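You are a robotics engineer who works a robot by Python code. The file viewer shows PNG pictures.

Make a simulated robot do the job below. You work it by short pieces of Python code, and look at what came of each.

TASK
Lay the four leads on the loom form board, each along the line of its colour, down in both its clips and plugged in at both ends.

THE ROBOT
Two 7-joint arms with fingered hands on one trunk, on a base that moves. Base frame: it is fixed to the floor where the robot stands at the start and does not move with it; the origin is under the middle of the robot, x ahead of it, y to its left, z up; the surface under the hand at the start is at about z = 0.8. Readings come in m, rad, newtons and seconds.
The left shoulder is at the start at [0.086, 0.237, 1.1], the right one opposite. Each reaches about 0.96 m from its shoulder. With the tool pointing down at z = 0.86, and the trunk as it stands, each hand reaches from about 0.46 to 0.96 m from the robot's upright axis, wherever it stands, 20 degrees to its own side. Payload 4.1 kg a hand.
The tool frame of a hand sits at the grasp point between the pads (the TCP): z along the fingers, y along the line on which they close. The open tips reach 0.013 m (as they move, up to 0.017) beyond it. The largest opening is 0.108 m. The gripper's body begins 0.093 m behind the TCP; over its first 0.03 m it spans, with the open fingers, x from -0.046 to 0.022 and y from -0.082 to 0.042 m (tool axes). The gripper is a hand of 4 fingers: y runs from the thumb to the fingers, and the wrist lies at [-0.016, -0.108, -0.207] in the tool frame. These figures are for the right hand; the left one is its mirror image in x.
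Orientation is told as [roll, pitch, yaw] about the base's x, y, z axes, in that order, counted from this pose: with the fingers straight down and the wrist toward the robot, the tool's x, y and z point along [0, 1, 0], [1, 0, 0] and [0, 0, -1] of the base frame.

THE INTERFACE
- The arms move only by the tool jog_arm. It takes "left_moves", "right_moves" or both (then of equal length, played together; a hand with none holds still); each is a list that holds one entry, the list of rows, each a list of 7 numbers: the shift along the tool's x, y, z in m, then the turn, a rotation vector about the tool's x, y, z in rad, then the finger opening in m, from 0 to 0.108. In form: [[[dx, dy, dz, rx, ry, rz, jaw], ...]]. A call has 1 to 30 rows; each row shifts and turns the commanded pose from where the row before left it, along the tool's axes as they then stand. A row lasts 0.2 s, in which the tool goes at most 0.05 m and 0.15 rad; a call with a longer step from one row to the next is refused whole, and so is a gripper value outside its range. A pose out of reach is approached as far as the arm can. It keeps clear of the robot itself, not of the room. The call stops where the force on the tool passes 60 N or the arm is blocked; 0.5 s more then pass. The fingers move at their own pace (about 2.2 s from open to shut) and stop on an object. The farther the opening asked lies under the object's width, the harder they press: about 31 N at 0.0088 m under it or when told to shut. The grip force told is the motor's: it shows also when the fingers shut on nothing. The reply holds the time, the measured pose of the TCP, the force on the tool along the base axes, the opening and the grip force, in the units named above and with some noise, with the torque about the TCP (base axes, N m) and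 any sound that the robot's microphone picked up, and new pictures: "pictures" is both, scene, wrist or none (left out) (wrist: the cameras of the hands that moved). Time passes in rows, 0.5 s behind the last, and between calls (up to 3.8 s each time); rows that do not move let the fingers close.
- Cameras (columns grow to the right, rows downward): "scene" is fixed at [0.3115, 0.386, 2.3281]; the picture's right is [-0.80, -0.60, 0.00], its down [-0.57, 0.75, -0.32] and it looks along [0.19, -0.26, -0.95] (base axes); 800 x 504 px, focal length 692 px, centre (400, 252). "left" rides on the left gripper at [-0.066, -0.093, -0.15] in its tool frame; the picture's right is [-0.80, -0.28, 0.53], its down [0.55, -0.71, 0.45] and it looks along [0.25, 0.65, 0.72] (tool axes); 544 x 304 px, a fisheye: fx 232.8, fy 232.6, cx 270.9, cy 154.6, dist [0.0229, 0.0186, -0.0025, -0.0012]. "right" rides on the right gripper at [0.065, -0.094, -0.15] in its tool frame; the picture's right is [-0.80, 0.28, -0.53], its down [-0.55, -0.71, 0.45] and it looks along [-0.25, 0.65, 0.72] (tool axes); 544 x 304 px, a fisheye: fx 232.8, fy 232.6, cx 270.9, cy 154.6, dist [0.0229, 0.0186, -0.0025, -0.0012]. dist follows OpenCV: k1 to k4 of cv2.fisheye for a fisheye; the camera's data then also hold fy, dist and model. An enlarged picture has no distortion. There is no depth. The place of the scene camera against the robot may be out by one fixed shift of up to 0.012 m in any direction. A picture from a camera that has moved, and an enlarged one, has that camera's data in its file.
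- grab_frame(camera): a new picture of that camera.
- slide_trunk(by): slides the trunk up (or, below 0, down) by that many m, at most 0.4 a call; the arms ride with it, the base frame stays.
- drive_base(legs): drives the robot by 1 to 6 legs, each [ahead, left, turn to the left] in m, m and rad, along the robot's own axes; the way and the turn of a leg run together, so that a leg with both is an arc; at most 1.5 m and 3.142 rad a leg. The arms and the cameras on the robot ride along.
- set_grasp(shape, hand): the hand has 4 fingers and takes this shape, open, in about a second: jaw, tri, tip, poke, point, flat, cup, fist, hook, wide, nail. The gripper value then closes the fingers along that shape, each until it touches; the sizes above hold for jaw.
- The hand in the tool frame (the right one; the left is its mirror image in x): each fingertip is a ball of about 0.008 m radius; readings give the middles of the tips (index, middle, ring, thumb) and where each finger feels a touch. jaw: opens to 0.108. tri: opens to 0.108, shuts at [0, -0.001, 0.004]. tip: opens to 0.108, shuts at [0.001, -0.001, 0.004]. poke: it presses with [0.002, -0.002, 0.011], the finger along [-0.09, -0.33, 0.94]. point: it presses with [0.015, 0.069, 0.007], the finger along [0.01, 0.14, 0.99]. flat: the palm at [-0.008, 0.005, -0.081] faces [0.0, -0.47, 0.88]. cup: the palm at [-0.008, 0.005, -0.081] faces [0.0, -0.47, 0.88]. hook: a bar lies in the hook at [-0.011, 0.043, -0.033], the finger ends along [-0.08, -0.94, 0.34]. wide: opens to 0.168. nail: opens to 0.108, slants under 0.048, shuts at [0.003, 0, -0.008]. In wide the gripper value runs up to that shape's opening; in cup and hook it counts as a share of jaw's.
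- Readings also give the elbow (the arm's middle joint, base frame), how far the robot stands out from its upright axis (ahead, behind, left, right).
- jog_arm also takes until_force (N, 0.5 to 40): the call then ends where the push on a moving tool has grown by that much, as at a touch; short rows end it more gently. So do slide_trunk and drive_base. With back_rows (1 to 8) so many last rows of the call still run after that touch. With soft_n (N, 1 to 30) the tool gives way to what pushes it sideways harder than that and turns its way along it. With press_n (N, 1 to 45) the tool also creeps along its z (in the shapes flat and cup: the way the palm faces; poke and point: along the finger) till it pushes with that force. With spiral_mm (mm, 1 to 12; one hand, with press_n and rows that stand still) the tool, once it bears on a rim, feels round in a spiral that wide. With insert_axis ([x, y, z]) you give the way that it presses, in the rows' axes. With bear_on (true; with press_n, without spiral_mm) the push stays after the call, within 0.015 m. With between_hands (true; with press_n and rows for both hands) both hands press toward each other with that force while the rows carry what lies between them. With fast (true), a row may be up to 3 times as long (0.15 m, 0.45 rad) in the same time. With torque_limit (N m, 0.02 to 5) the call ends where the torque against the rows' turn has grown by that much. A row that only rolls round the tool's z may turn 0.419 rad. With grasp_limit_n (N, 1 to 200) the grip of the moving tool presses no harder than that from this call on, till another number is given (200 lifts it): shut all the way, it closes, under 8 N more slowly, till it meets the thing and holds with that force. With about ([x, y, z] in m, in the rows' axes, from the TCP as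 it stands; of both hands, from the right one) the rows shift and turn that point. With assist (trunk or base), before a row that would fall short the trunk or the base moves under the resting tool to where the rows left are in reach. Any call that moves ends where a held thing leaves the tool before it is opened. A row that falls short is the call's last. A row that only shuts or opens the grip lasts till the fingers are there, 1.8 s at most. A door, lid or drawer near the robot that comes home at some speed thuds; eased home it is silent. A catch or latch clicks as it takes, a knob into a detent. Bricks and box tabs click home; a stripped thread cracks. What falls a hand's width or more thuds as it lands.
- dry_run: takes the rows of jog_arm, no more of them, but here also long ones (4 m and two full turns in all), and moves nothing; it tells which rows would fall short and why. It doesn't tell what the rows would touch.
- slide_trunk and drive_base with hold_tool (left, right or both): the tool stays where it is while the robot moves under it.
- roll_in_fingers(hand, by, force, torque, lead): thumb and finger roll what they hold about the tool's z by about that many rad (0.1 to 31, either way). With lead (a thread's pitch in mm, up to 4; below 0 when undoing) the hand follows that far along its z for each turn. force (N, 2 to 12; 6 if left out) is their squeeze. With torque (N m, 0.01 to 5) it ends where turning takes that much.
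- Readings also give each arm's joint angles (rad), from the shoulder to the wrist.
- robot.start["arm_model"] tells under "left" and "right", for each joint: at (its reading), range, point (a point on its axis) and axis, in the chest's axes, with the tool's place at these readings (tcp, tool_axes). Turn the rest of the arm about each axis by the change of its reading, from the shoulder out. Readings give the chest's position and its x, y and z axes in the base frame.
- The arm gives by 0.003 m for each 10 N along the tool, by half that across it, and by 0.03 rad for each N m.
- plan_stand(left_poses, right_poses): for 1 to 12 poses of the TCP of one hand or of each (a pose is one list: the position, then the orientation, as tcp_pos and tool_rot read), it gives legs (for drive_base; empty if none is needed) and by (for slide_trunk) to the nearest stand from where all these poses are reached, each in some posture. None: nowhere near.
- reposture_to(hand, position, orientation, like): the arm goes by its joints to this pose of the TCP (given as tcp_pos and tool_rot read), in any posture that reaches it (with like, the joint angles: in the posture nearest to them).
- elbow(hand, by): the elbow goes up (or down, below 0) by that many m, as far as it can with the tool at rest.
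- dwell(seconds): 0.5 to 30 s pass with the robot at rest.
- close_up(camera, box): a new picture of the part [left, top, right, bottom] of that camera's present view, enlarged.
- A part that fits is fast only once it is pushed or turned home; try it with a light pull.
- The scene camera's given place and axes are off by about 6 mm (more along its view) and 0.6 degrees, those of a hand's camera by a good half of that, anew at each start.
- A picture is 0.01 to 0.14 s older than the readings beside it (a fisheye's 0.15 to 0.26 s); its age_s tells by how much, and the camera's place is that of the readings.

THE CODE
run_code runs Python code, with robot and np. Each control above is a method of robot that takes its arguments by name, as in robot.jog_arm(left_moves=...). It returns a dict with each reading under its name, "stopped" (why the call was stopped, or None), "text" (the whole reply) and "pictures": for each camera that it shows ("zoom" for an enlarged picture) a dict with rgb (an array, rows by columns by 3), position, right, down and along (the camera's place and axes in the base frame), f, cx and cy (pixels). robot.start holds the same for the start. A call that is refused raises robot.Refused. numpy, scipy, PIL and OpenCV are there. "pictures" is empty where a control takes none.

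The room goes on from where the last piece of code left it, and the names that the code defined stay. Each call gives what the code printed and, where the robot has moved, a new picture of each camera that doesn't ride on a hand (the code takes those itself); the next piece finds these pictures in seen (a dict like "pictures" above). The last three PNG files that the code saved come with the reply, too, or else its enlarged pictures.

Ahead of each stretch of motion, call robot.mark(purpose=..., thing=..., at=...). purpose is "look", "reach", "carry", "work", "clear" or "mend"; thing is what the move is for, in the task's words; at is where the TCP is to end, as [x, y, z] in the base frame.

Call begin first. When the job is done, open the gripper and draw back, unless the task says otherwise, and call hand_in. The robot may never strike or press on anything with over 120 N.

Request:
begin()

```text
The code runs in /workdir/runs/start0.
clock: 0.0
left_tcp_pos: [0.5519, 0.2977, 1.0388]
left_tool_rot: [0.0, 0.002, -0.001]
left_wrist_force: [0.0, 0.1, 0.2]
left_torque: [-0.01, -0.02, 0.04]
left_gripper_width: 0.1078
left_grasp_force: 0.1
left_shape: jaw
left_fingertips: [[-0.0093, 0.0602, 0.0038], [0.0102, 0.0615, 0.0049], [0.0287, 0.0619, 0.0004], [0.0067, -0.0612, 0.0018]]
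left_joint angles: [0.846, 1.133, -0.255, 2.37, 1.176, -1.874, 1.072]
left_elbow: [0.3034, 0.5447, 1.0376]
right_tcp_pos: [0.66, -0.2313, 1.0997]
right_tool_rot: [0.001, 0.002, 0.0]
right_wrist_force: [-0.2, -0.6, -0.3]
right_torque: [-0.01, 0.02, 0.01]
right_gripper_width: 0.1077
right_grasp_force: 0.0
right_shape: jaw
right_fingertips: [[0.0091, 0.0613, 0.0047], [-0.0095, 0.0618, 0.0039], [-0.0283, 0.0622, -0.0004], [-0.0071, -0.0606, 0.002]]
right_joint angles: [1.421, 1.122, -0.749, 1.607, -1.887, 1.604, -2.419]
right_elbow: [0.3663, -0.4922, 1.1708]
trunk travel left (down, up): [-0.6, 0.34]
robot x, y, heading: [-0.001, 0.0026, -0.0]
stands out: [0.741, 0.289, 0.627, 0.574]
chest position: [0.0036, 0.0008, 1.0924]
chest axes: [[1.0, 0.0, -0.0041], [0.0, 1.0, -0.0002], [0.0041, 0.0002, 1.0]]
at 0 s; pictures: scene
```

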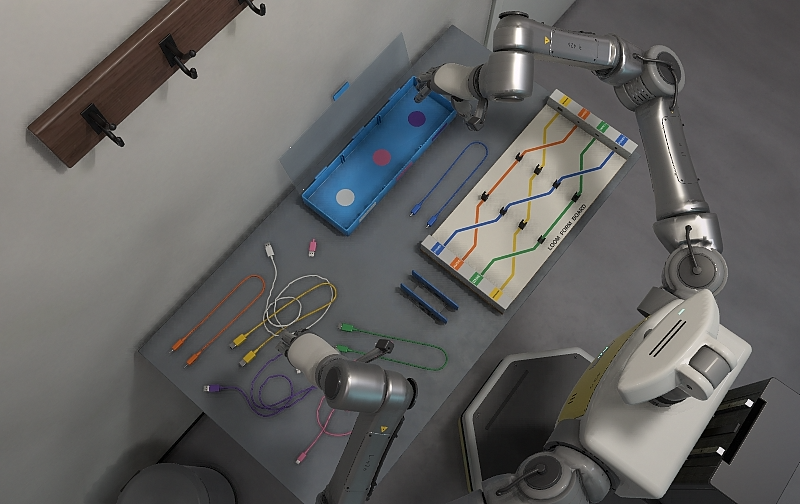

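```python
from PIL import Image
import json
print(robot.start.keys())
print(robot.start['arm_model'])
p=robot.start['pictures']['scene']
print({k:v for k,v in p.items() if k!='rgb'})
def cu(cam,box,name=None):
    r=robot.close_up(camera=cam,box=box)
    z=r['pictures']['zoom']
    print({k:(v if k!='rgb' else v.shape) for k,v in z.items()})
    if name: Image.fromarray(z['rgb']).save(name)
    return z
zb=cu('scene',[410,80,650,320],'b.png')
zl=cu('scene',[150,220,470,480],'l.png')
zc=cu('scene',[380,120,520,340],'c.png')
```

```text
dict_keys(['stopped', 'text', 'clock', 'left_tcp_pos', 'left_tool_rot', 'left_wrist_force', 'left_torque', 'left_gripper_width', 'left_grasp_force', 'left_shape', 'left_fingertips', 'left_joint angles', 'left_elbow', 'right_tcp_pos', 'right_tool_rot', 'right_wrist_force', 'right_torque', 'right_gripper_width', 'right_grasp_force', 'right_shape', 'right_fingertips', 'right_joint angles', 'right_elbow', 'trunk travel left (down, up)', 'robot x, y, heading', 'stands out', 'chest position', 'chest axes', 'pictures', 'arm_model'])
{'left': {'at': [0.84579, 1.13237, -0.25482, 2.36928, 1.17653, -1.87448, 1.07181], 'range': [[-1.15192, 2.96706], [-0.40143, 2.56563], [-2.56563, 2.56563], [0.03491, 2.51327], [-2.86234, 2.86234], [-2.00713, 2.00713], [-3.00197, 3.00197]], 'point': [[0.0655, 0.1654, 0.0006], [0.0818, 0.2369, 0.0077], [0.1398, 0.3332, -0.0159], [0.2996, 0.5472, -0.0544], [0.3475, 0.4695, 0.0073], [0.4339, 0.3127, 0.1576], [0.4673, 0.3127, 0.1139]], 'axis': [[0.0012, -0.9553, -0.2957], [0.6603, -0.2213, 0.7177], [-0.5046, -0.8385, 0.2057], [0.3718, -0.426, -0.8248], [-0.1822, 0.8377, -0.5149], [-0.6976, -0.4792, -0.5327], [-0.6067, -0.0004, 0.7949]], 'slides': [False, False, False, False, False, False, False], 'tcp': [0.5434, 0.2965, -0.0487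], 'tool_axes': [[-0.0008, 1.0, -0.0002], [1.0, 0.0008, 0.0062], [0.0062, -0.0002, -1.0]]}, 'right': {'at': [1.42087, 1.12172, -0.74857, 1.60797, -1.88653, 1.60396, -2.41868], 'range': [[-1.15192, 2.96706], [-0.40143, 2.56563], [-2.56563, 2.56563], [0.03491, 2.51327], [-2.86234, 2.86234], [-2.00713, 2.00713], [-3.00197, 3.00197]], 'point': [[0.0655, -0.1659, 0.0005], [0.087, -0.234, 0.0183], [0.1643, -0.3178, 0.0323], [0.3635, -0.4934, 0.0803], [0.4461, -0.4458, 0.1356], [0.5409, -0.2485, 0.2176], [0.5743, -0.2484, 0.1739]], 'axis': [[-0.0012, -0.9554, 0.2953], [-0.1455, -0.292, -0.9453], [0.6728, -0.7297, 0.1219], [-0.4325, -0.2542, 0.8651], [0.5749, 0.6613, 0.4818], [-0.5259, 0.7498, -0.4016], [0.6074, 0.0005, -0.7944]], 'slides': [False, False, False, False, False, False, False], 'tcp': [0.6506, -0.2321, 0.0114], 'tool_axes': [[-0.0005, 1.0, 0.0003], [1.0, 0.0005, 0.007], [0.007, 0.0003, -1.0]]}}
{'position': array([0.3115, 0.386 , 2.3281]), 'right': array([-0.7965, -0.6046,  0.    ]), 'down': array([-0.5726,  0.7544, -0.3209]), 'along': array([ 0.194 , -0.2556, -0.9471]), 'f': 692.4, 'cx': 400.0, 'cy': 252.0, 'age_s': 0.048}
{'position': array([0.3115, 0.386 , 2.3281]), 'right': array([-0.7965, -0.6046,  0.    ]), 'down': array([-0.5726,  0.7544, -0.3209]), 'along': array([ 0.194 , -0.2556, -0.9471]), 'f': 1454.0, 'cx': 127.0, 'cy': 361.2, 'age_s': 0.048, 'rgb': (504, 800, 3)}
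{'position': array([0.3115, 0.386 , 2.3281]), 'right': array([-0.7965, -0.6046,  0.    ]), 'down': array([-0.5726,  0.7544, -0.3209]), 'along': array([ 0.194 , -0.2556, -0.9471]), 'f': 1342.1, 'cx': 574.5, 'cy': 62.0, 'age_s': 0.048, 'rgb': (504, 800, 3)}
{'position': array([0.3115, 0.386 , 2.3281]), 'right': array([-0.7965, -0.6046,  0.    ]), 'down': array([-0.5726,  0.7544, -0.3209]), 'along': array([ 0.194 , -0.2556, -0.9471]), 'f': 1586.1, 'cx': 285.5, 'cy': 302.4, 'age_s': 0.048, 'rgb': (504, 800, 3)}
at 0 s; pictures: b.png, l.png, c.png
```

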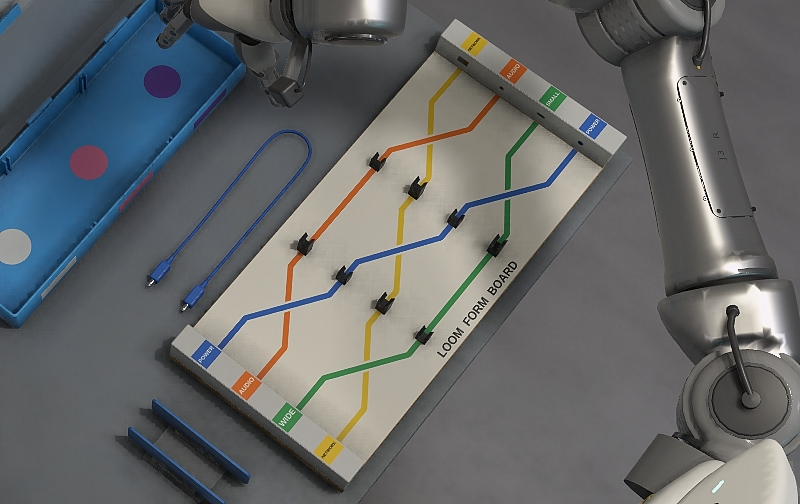

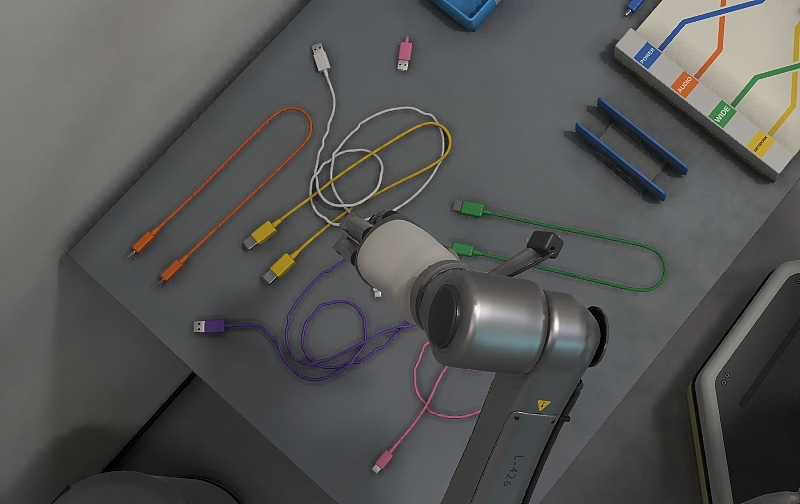

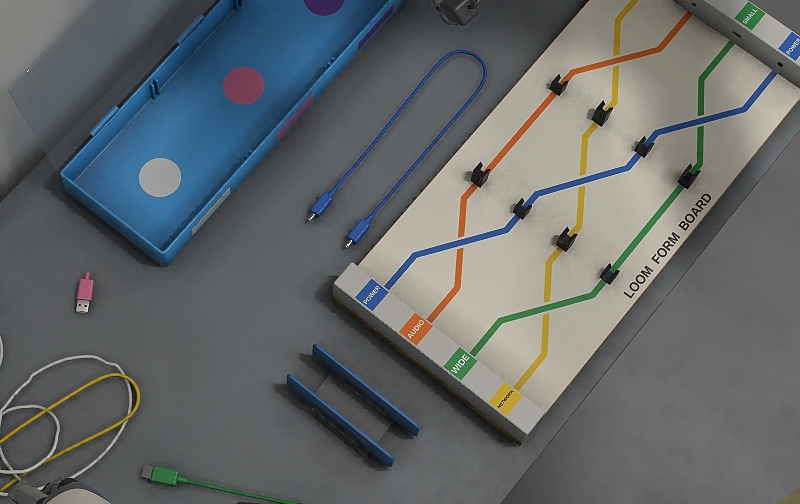

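```python
z1=cu('scene',[530,85,663,169],'a.png')
z2=cu('scene',[470,145,603,229],'b.png')
z3=cu('scene',[400,225,533,309],'c.png')
```

```text
{'position': array([0.3115, 0.386 , 2.3281]), 'right': array([-0.7965, -0.6046,  0.    ]), 'down': array([-0.5726,  0.7544, -0.3209]), 'along': array([ 0.194 , -0.2556, -0.9471]), 'f': 4154.2, 'cx': -779.0, 'cy': 1002.0, 'age_s': 0.048, 'rgb': (504, 800, 3)}
{'position': array([0.3115, 0.386 , 2.3281]), 'right': array([-0.7965, -0.6046,  0.    ]), 'down': array([-0.5726,  0.7544, -0.3209]), 'along': array([ 0.194 , -0.2556, -0.9471]), 'f': 4154.2, 'cx': -419.0, 'cy': 642.0, 'age_s': 0.048, 'rgb': (504, 800, 3)}
{'position': array([0.3115, 0.386 , 2.3281]), 'right': array([-0.7965, -0.6046,  0.    ]), 'down': array([-0.5726,  0.7544, -0.3209]), 'along': array([ 0.194 , -0.2556, -0.9471]), 'f': 4154.2, 'cx': 1.0, 'cy': 162.0, 'age_s': 0.048, 'rgb': (504, 800, 3)}
at 0 s; pictures: a.png, b.png, c.png
```

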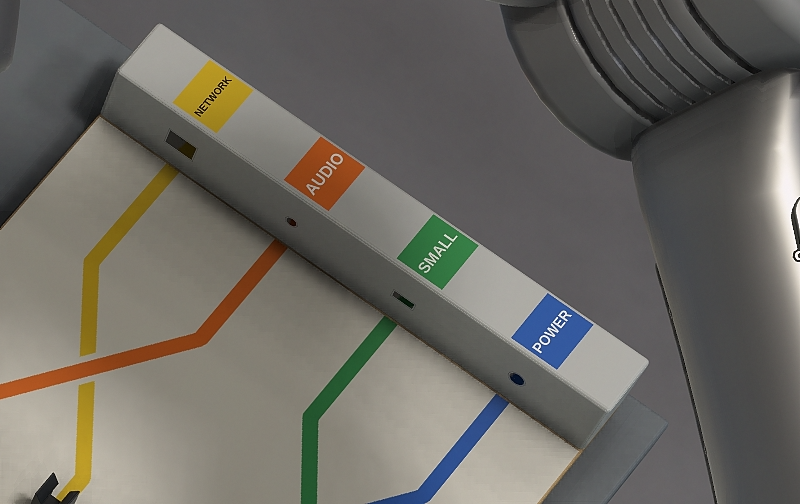

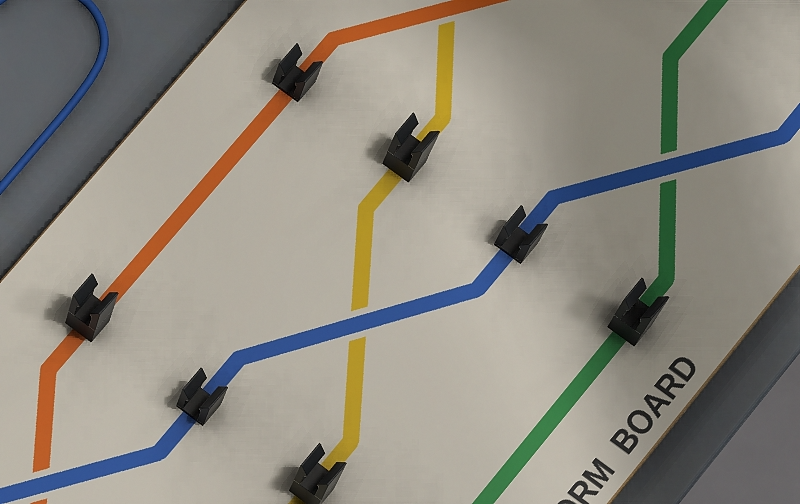

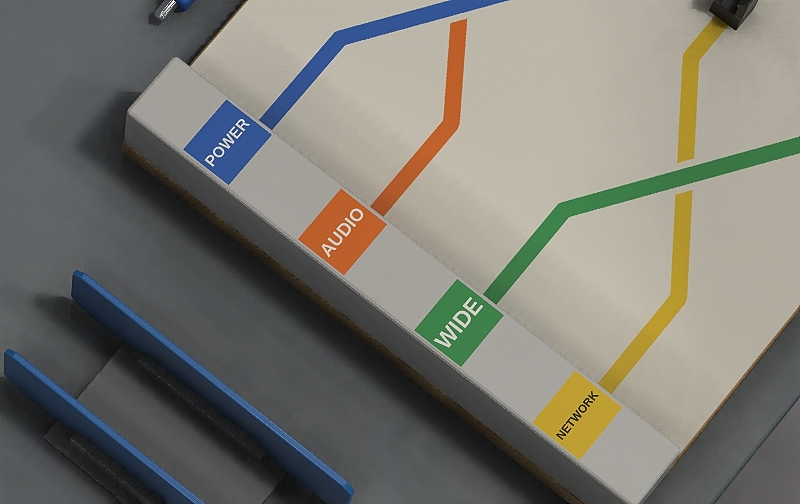

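```python
z4=cu('scene',[155,305,288,389],'a.png')
z5=cu('scene',[320,300,453,384],'b.png')
z6=cu('scene',[375,165,508,249],'c.png')
```

```text
{'position': array([0.3115, 0.386 , 2.3281]), 'right': array([-0.7965, -0.6046,  0.    ]), 'down': array([-0.5726,  0.7544, -0.3209]), 'along': array([ 0.194 , -0.2556, -0.9471]), 'f': 4154.2, 'cx': 1471.0, 'cy': -318.0, 'age_s': 0.048, 'rgb': (504, 800, 3)}
{'position': array([0.3115, 0.386 , 2.3281]), 'right': array([-0.7965, -0.6046,  0.    ]), 'down': array([-0.5726,  0.7544, -0.3209]), 'along': array([ 0.194 , -0.2556, -0.9471]), 'f': 4154.2, 'cx': 481.0, 'cy': -288.0, 'age_s': 0.048, 'rgb': (504, 800, 3)}
{'position': array([0.3115, 0.386 , 2.3281]), 'right': array([-0.7965, -0.6046,  0.    ]), 'down': array([-0.5726,  0.7544, -0.3209]), 'along': array([ 0.194 , -0.2556, -0.9471]), 'f': 4154.2, 'cx': 151.0, 'cy': 522.0, 'age_s': 0.048, 'rgb': (504, 800, 3)}
at 0 s; pictures: a.png, b.png, c.png
```

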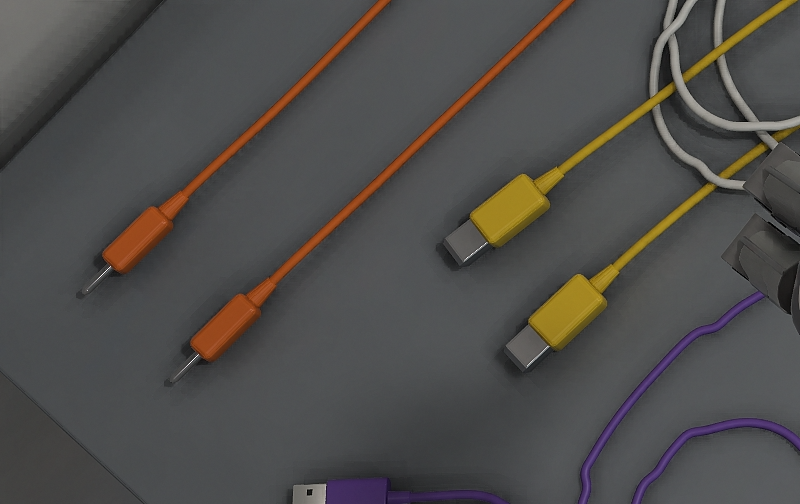

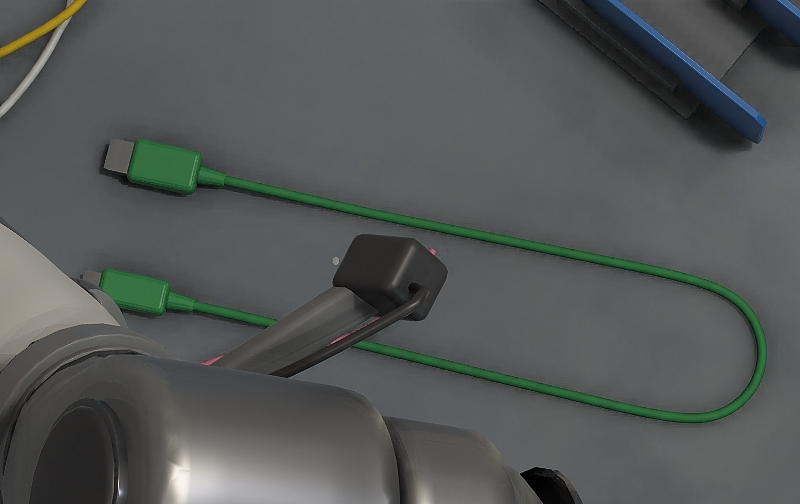

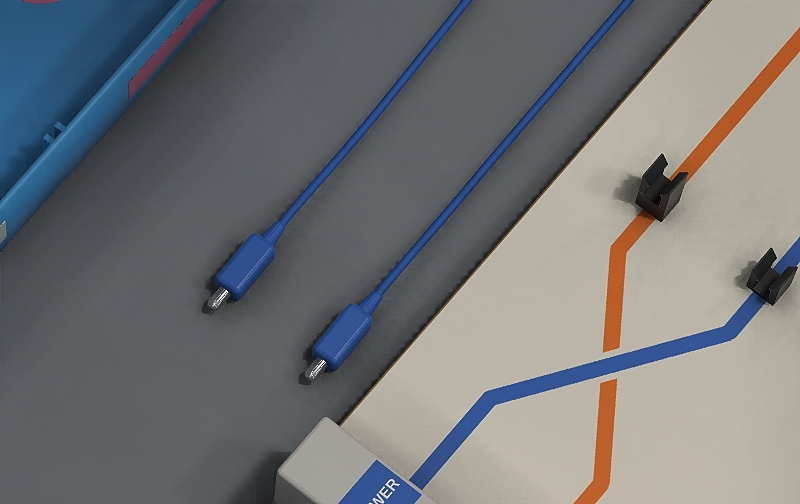

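```python
import cv2
z7=cu('scene',[240,262,373,346],'a.png')
Image.fromarray(z7['rgb'][:, :640]).resize((1280,1008),Image.LANCZOS).save('a.png')
def proj(c,P):
    P=np.asarray(P,float); d=P-np.array(c['position'])
    x=d@np.array(c['right']); y=d@np.array(c['down']); z=d@np.array(c['along'])
    if 'dist' in c and c.get('dist') is not None:
        r=np.hypot(x,y); th=np.arctan2(r,z); k=c['dist']
        thd=th*(1+k[0]*th**2+k[1]*th**4+k[2]*th**6+k[3]*th**8)
        s=thd/np.maximum(r,1e-9)
        return np.stack([c['cx']+c['f']*x*s,c['cy']+c.get('fy',c['f'])*y*s],-1)
    return np.stack([c['cx']+c['f']*x/z,c['cy']+c['f']*y/z],-1)
def ray(c,u,v):
    x=(u-c['cx'])/c['f']; y=(v-c['cy'])/c.get('fy',c['f'])
    if 'dist' in c and c.get('dist') is not None:
        thd=np.hypot(x,y); th=thd; k=c['dist']
        for _ in range(20):
            th=thd/(1+k[0]*th**2+k[1]*th**4+k[2]*th**6+k[3]*th**8)
        s=np.sin(th)/max(thd,1e-9)
        d=x*s*np.array(c['right'])+y*s*np.array(c['down'])+np.cos(th)*np.array(c['along'])
    else:
        d=x*np.array(c['right'])+y*np.array(c['down'])+np.array(c['along'])
    return d/np.linalg.norm(d)
def hit(c,u,v,z):
    d=ray(c,u,v); o=np.array(c['position']); return o+d*(z-o[2])/d[2]
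def mosaic(x0,y0,x1,y1):
    tiles=[]
    for yy in range(y0,y1,80):
        for xx in range(x0,x1,128):
            tiles.append(robot.close_up(camera='scene',box=[xx,yy,xx+133,min(yy+84,504)])['pictures']['zoom'])
    return tiles
def ortho(tiles,xr,yr,z,res=0.0005,grid=0.05):
    # picture: up = +x, right = -y
    xs=np.arange(xr[1],xr[0],-res); ys=np.arange(yr[1],yr[0],-res)
    X,Y=np.meshgrid(xs,ys,indexing='ij'); P=np.stack([X,Y,np.full_like(X,z)],-1)
    out=np.zeros(X.shape+(3,),np.uint8)
    for t in tiles:
        uv=proj(t,P).astype(np.float32); h,w=t['rgb'].shape[:2]
        m=(uv[...,0]>=1)&(uv[...,0]<w-2)&(uv[...,1]>=1)&(uv[...,1]<h-2)
        if m.any():
            im=cv2.remap(t['rgb'],uv[...,0],uv[...,1],cv2.INTER_CUBIC); out[m]=im[m]
    if grid:
        o2=out.copy()
        for gx in np.arange(np.ceil(xr[0]/grid)*grid,xr[1],grid):
            i=int(round((xr[1]-gx)/res)); cv2.line(o2,(0,i),(out.shape[1],i),(255,255,255),1); cv2.putText(out,'%.3f'%gx,(2,i-2),0,0.4,(255,255,0),1)
        for gy in np.arange(np.ceil(yr[0]/grid)*grid,yr[1],grid):
            j=int(round((yr[1]-gy)/res)); cv2.line(o2,(j,0),(j,out.shape[0]),(255,255,255),1); cv2.putText(out,'%.3f'%gy,(j+2,12),0,0.4,(255,255,0),1)
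        out=cv2.addWeighted(out,0.8,o2,0.2,0)
    return out
T0=mosaic(140,20,660,500)
Image.fromarray(ortho(T0,(0.3,1.0),(-0.75,0.8),0.8,0.001)).save('b.png')
```

```text
{'position': array([0.3115, 0.386 , 2.3281]), 'right': array([-0.7965, -0.6046,  0.    ]), 'down': array([-0.5726,  0.7544, -0.3209]), 'along': array([ 0.194 , -0.2556, -0.9471]), 'f': 4154.2, 'cx': 961.0, 'cy': -60.0, 'age_s': 0.048, 'rgb': (504, 800, 3)}
at 0 s; pictures: a.png, b.png
```

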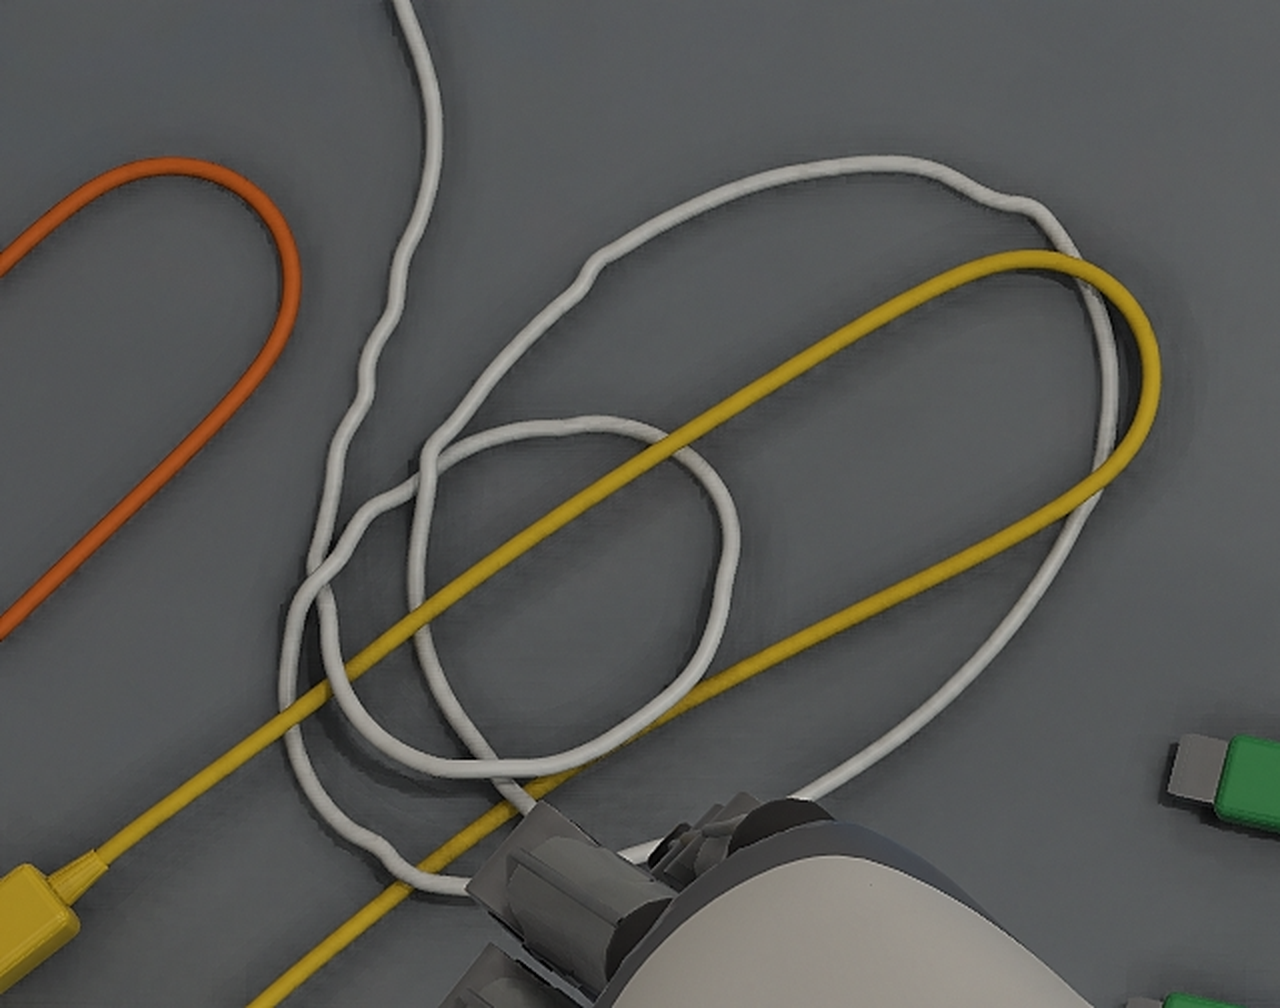

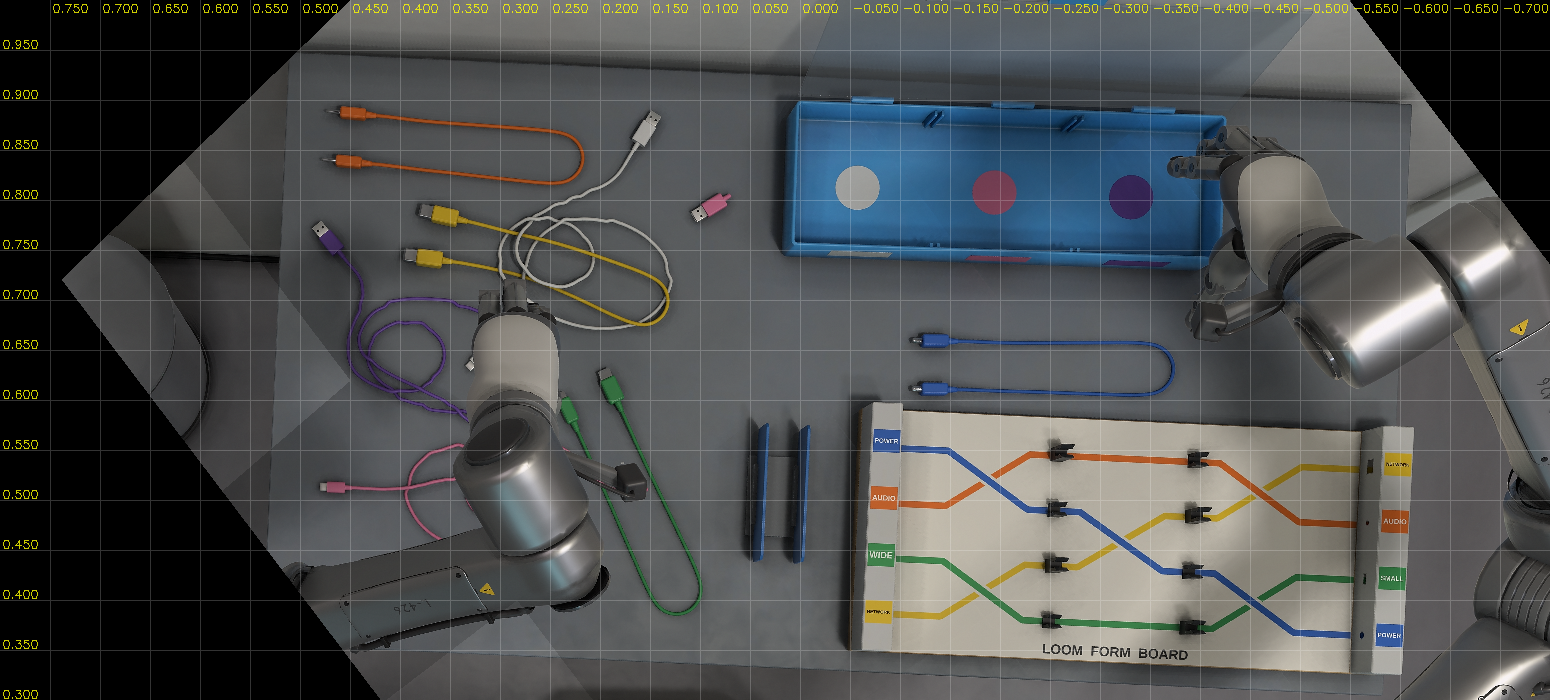

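```python
L0=robot.grab_frame(camera='left')['pictures']['left']
R0=robot.grab_frame(camera='right')['pictures']['right']
for c in (L0,R0): print({k:(v if k!='rgb' else v.shape) for k,v in c.items()})
def up(im,s=2): return Image.fromarray(im).resize((int(im.shape[1]*s),int(im.shape[0]*s)),Image.LANCZOS)
up(L0['rgb']).save('a.png'); up(R0['rgb']).save('b.png')
Image.fromarray(ortho(T0,(0.3,0.62),(-0.65,0.0),0.812,0.0004)).save('c.png')
```

```text
{'position': array([0.4583, 0.2311, 1.1902]), 'right': array([-0.2836, -0.7991, -0.5301]), 'down': array([-0.706 ,  0.5482, -0.4484]), 'along': array([ 0.6489,  0.2471, -0.7196]), 'f': 232.8, 'cx': 270.9, 'cy': 154.6, 'fy': 232.6, 'dist': array([ 0.0229,  0.0186, -0.0025, -0.0012]), 'model': 'fisheye', 'age_s': 0.168, 'rgb': (304, 544, 3)}
{'position': array([ 0.5671, -0.1659,  1.2504]), 'right': array([ 0.2836, -0.7971,  0.533 ]), 'down': array([-0.7066, -0.5496, -0.4459]), 'along': array([ 0.6484, -0.2501, -0.7191]), 'f': 232.8, 'cx': 270.9, 'cy': 154.6, 'fy': 232.6, 'dist': array([ 0.0229,  0.0186, -0.0025, -0.0012]), 'model': 'fisheye', 'age_s': 0.194, 'rgb': (304, 544, 3)}
at 0 s; pictures: a.png, b.png, c.png
```

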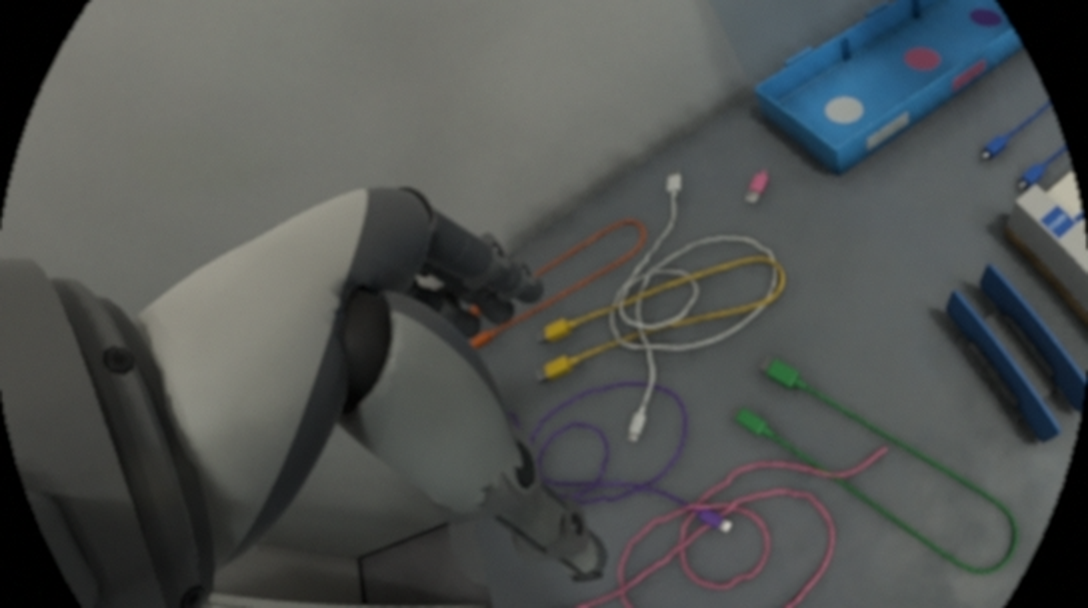

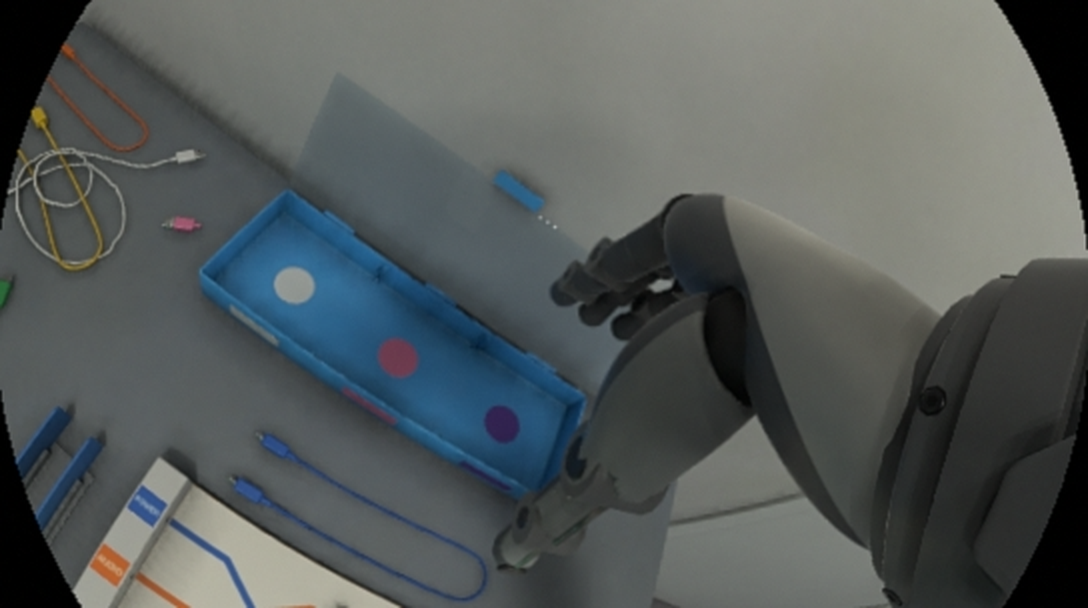

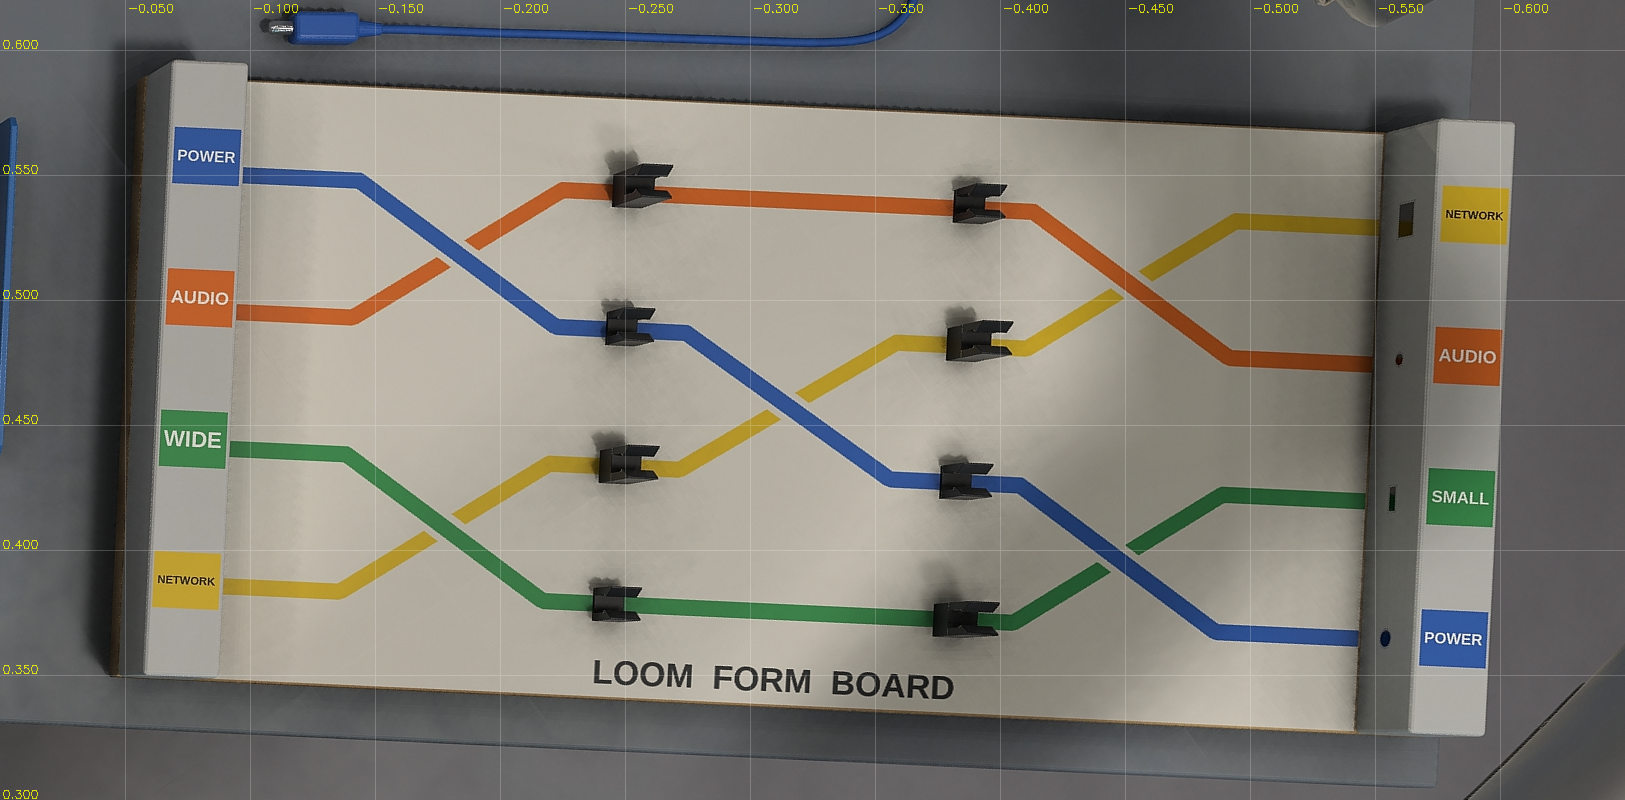

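```python
a=cu('left',[290,105,400,200],'a.png')
b=cu('left',[360,170,470,260],'b.png')
c=cu('left',[255,150,310,200],'c.png')
```

```text
{'position': array([0.4583, 0.2311, 1.1902]), 'right': array([-0.2836, -0.7991, -0.5301]), 'down': array([-0.706 ,  0.5482, -0.4484]), 'along': array([ 0.6489,  0.2471, -0.7196]), 'f': 1006.7, 'cx': -83.0, 'cy': 282.3, 'age_s': 0.168, 'rgb': (544, 544, 3)}
{'position': array([0.4583, 0.2311, 1.1902]), 'right': array([-0.2836, -0.7991, -0.5301]), 'down': array([-0.706 ,  0.5482, -0.4484]), 'along': array([ 0.6489,  0.2471, -0.7196]), 'f': 677.4, 'cx': -272.0, 'cy': 32.2, 'age_s': 0.168, 'rgb': (544, 544, 3)}
{'position': array([0.4583, 0.2311, 1.1902]), 'right': array([-0.2836, -0.7991, -0.5301]), 'down': array([-0.706 ,  0.5482, -0.4484]), 'along': array([ 0.6489,  0.2471, -0.7196]), 'f': 2029.4, 'cx': 167.9, 'cy': 90.3, 'age_s': 0.168, 'rgb': (544, 544, 3)}
at 0 s; pictures: a.png, b.png, c.png
```

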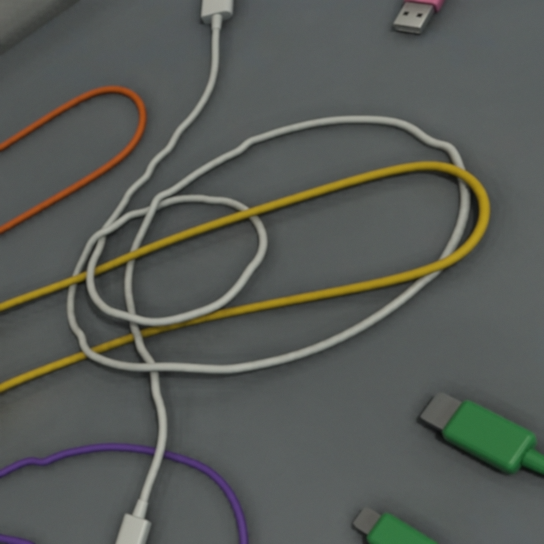

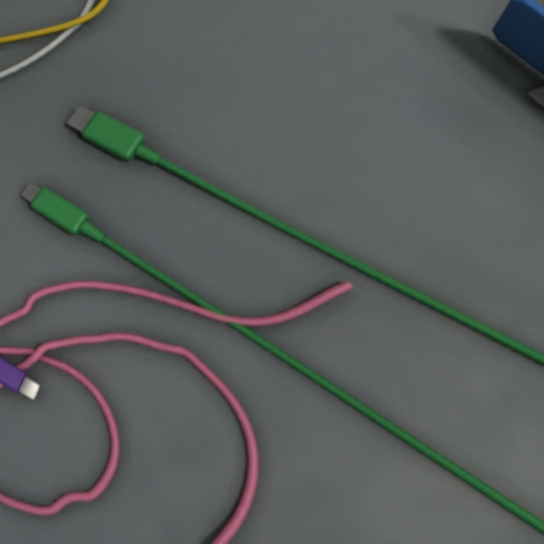

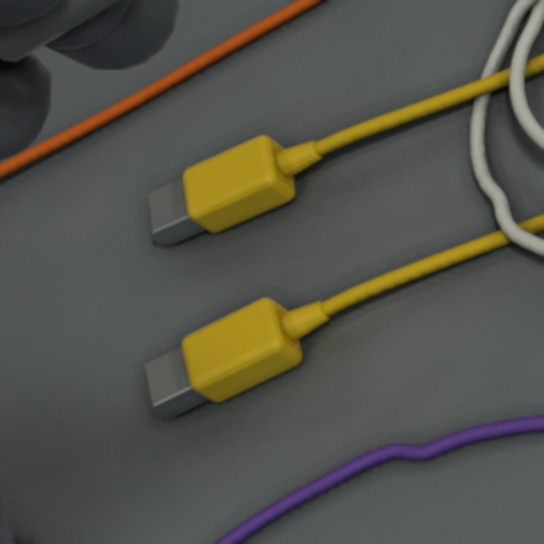

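```python
def zoomsave(cam,box,name,s=1):
    z=robot.close_up(camera=cam,box=box)['pictures']['zoom']
    up(z['rgb'],s).save(name); return z
def gam(im,g=0.5): return (255*(im/255.)**g).astype(np.uint8)
z=robot.close_up(camera='scene',box=[510,148,550,178])['pictures']['zoom']; Image.fromarray(gam(z['rgb'])).save('a.png'); print(z['f'])
z=robot.close_up(camera='scene',box=[475,187,515,217])['pictures']['zoom']; Image.fromarray(gam(z['rgb'])).save('b.png')
z=robot.close_up(camera='scene',box=[548,176,588,206])['pictures']['zoom']; Image.fromarray(gam(z['rgb'])).save('c.png')
from scipy.spatial.transform import Rotation as Rot
AM=robot.start['arm_model']
R0tool=np.array([[0,1,0],[1,0,0],[0,0,-1.]]).T
def rpy2R(rpy): return Rot.from_euler('xyz',rpy).as_matrix()@R0tool
def R2rpy(R): return Rot.from_matrix(R@R0tool.T).as_euler('xyz')
def fk(hand,q,full=False):
    m=AM[hand]; R=np.eye(3); t=np.zeros(3); pts=[];axs=[]
    for i in range(7):
        a=np.array(m['axis'][i]); a=a/np.linalg.norm(a); p=np.array(m['point'][i])
        pts.append(R@p+t); axs.append(R@a)
        th=q[i]-m['at'][i]; K=np.array([[0,-a[2],a[1]],[a[2],0,-a[0]],[-a[1],a[0],0]])
        Ri=np.eye(3)+np.sin(th)*K+(1-np.cos(th))*K@K
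        t=R@(p-Ri@p)+t; R=R@Ri
    P=R@np.array(m['tcp'])+t; Rt=R@np.array(m['tool_axes']).T
    return (P,Rt,np.array(pts),np.array(axs)) if full else (P,Rt)
def ik(hand,P,Rt,q0,it=60,margin=0.05,cen=0.0):
    m=AM[hand]; lo,hi=np.array(m['range']).T; q=np.array(q0,float)
    for k in range(it):
        p,R,pts,axs=fk(hand,q,True)
        e=np.r_[P-p,0.3*Rot.from_matrix(Rt@R.T).as_rotvec()]
        if np.linalg.norm(e)<2e-4 and (cen==0 or k>15): break
        J=np.vstack([np.cross(axs,p-pts).T,0.3*axs.T])
        Jp=J.T@np.linalg.inv(J@J.T+1e-4*np.eye(6))
        dq=Jp@e
        if cen and k<it-8:
            x=(q-(lo+hi)/2)/((hi-lo)/2); dq+=(np.eye(7)-Jp@J)@(-cen*x**5)
        n=np.abs(dq).max()
        if n>0.3: dq*=0.3/n
        q=np.clip(q+dq,lo+margin,hi-margin)
    return q,np.linalg.norm(e)
# base outline from the scene picture
S0=robot.start['pictures']['scene']
for uv in [(503,358),(463,415),(590,350),(468,480)]:
    print(uv,hit(S0,*uv,0.25).round(3),hit(S0,*uv,0.35).round(3))
```

```text
11077.8
(503, 358) [ 0.286 -0.094  0.25 ] [ 0.287 -0.071  0.35 ]
(463, 415) [0.285 0.116 0.25 ] [0.286 0.129 0.35 ]
(590, 350) [ 0.09  -0.273  0.25 ] [ 0.101 -0.241  0.35 ]
(468, 480) [0.168 0.255 0.25 ] [0.175 0.261 0.35 ]
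at 0 s; pictures: a.png, b.png, c.png
```

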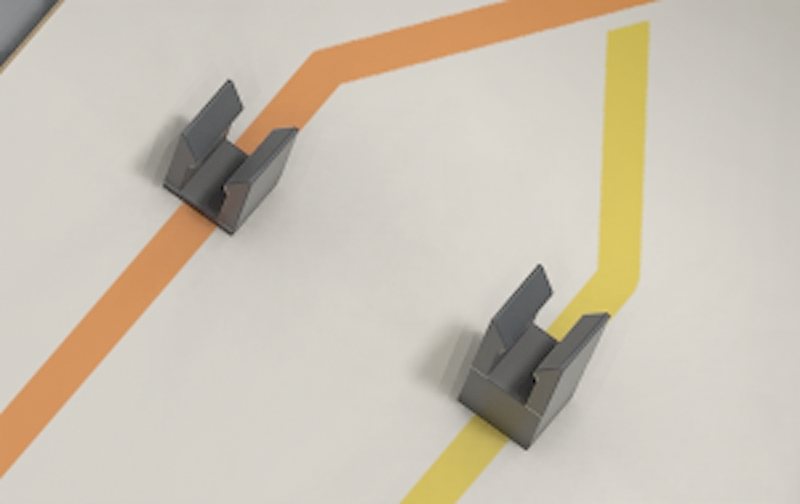

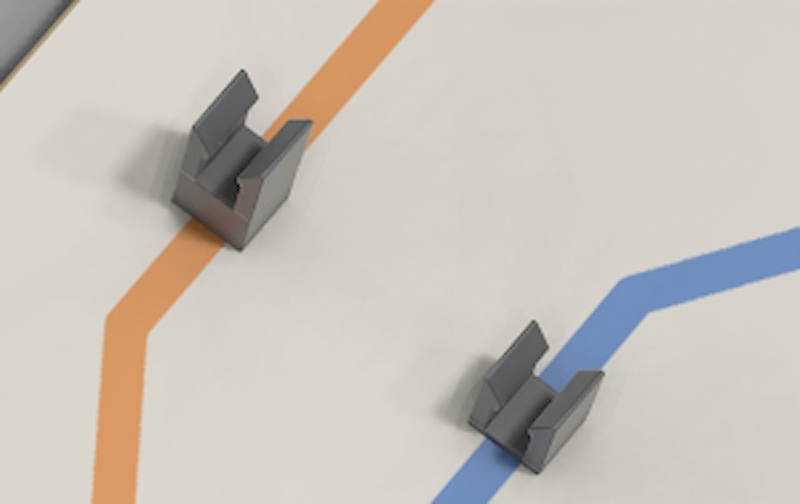

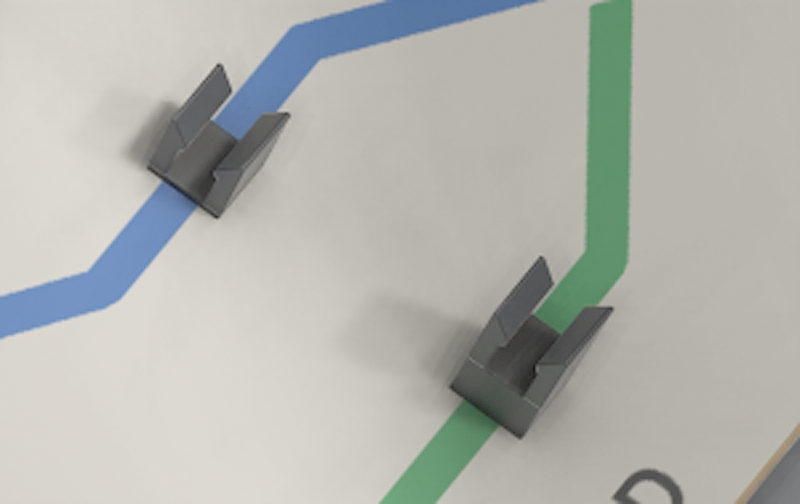

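```python
def zo(cam_center,half,z,res=0.0001,grid=0.005,g=0.55,cam='scene'):
    # rectified enlarged picture round a point
    P=np.array([cam_center[0],cam_center[1],z])
    base=robot.start['pictures']['scene'] if cam=='scene' else robot.grab_frame(camera=cam)['pictures'][cam]
    cs=np.array([P+[sx*half[0],sy*half[1],0] for sx in(-1,1) for sy in(-1,1)])
    uv=proj(base,cs); H,W=base['rgb'].shape[:2]
    box=[max(0,int(uv[:,0].min()-1)),max(0,int(uv[:,1].min()-1)),min(W,int(uv[:,0].max()+2)),min(H,int(uv[:,1].max()+2))]
    t=dict(robot.close_up(camera=cam,box=box)['pictures']['zoom']); t['rgb']=gam(t['rgb'],g)
    return ortho([t],(P[0]-half[0],P[0]+half[0]),(P[1]-half[1],P[1]+half[1]),z,res,grid)
im1=np.hstack([zo((0.537,-0.392),(0.015,0.02),0.812,0.00006),zo((0.484,-0.392),(0.015,0.02),0.812,0.00006)])
Image.fromarray(im1).save('a.png')
ims=[zo((0.765,0.36),(0.04,0.04),0.807,0.00015,0.01),zo((0.863,0.445),(0.04,0.04),0.805,0.00015,0.01)]
ims2=[zo((0.61,0.21),(0.04,0.04),0.805,0.00015,0.01),zo((0.635,-0.135),(0.04,0.04),0.805,0.00015,0.01)]
h=min(i.shape[0] for i in ims+ims2); w=min(i.shape[1] for i in ims+ims2)
Image.fromarray(np.vstack([np.hstack([i[:h,:w] for i in ims]),np.hstack([i[:h,:w] for i in ims2])])).save('b.png')
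ims=[zo((x,-0.562),(0.02,0.025),0.812,0.0001,0.005) for x in (0.532,0.476,0.42,0.365)]
h=min(i.shape[0] for i in ims); w=min(i.shape[1] for i in ims)
Image.fromarray(np.vstack([np.hstack([i[:h,:w] for i in ims[:2]]),np.hstack([i[:h,:w] for i in ims[2:]])])).save('c.png')
```

```text
at 0 s; pictures: a.png, b.png, c.png
```

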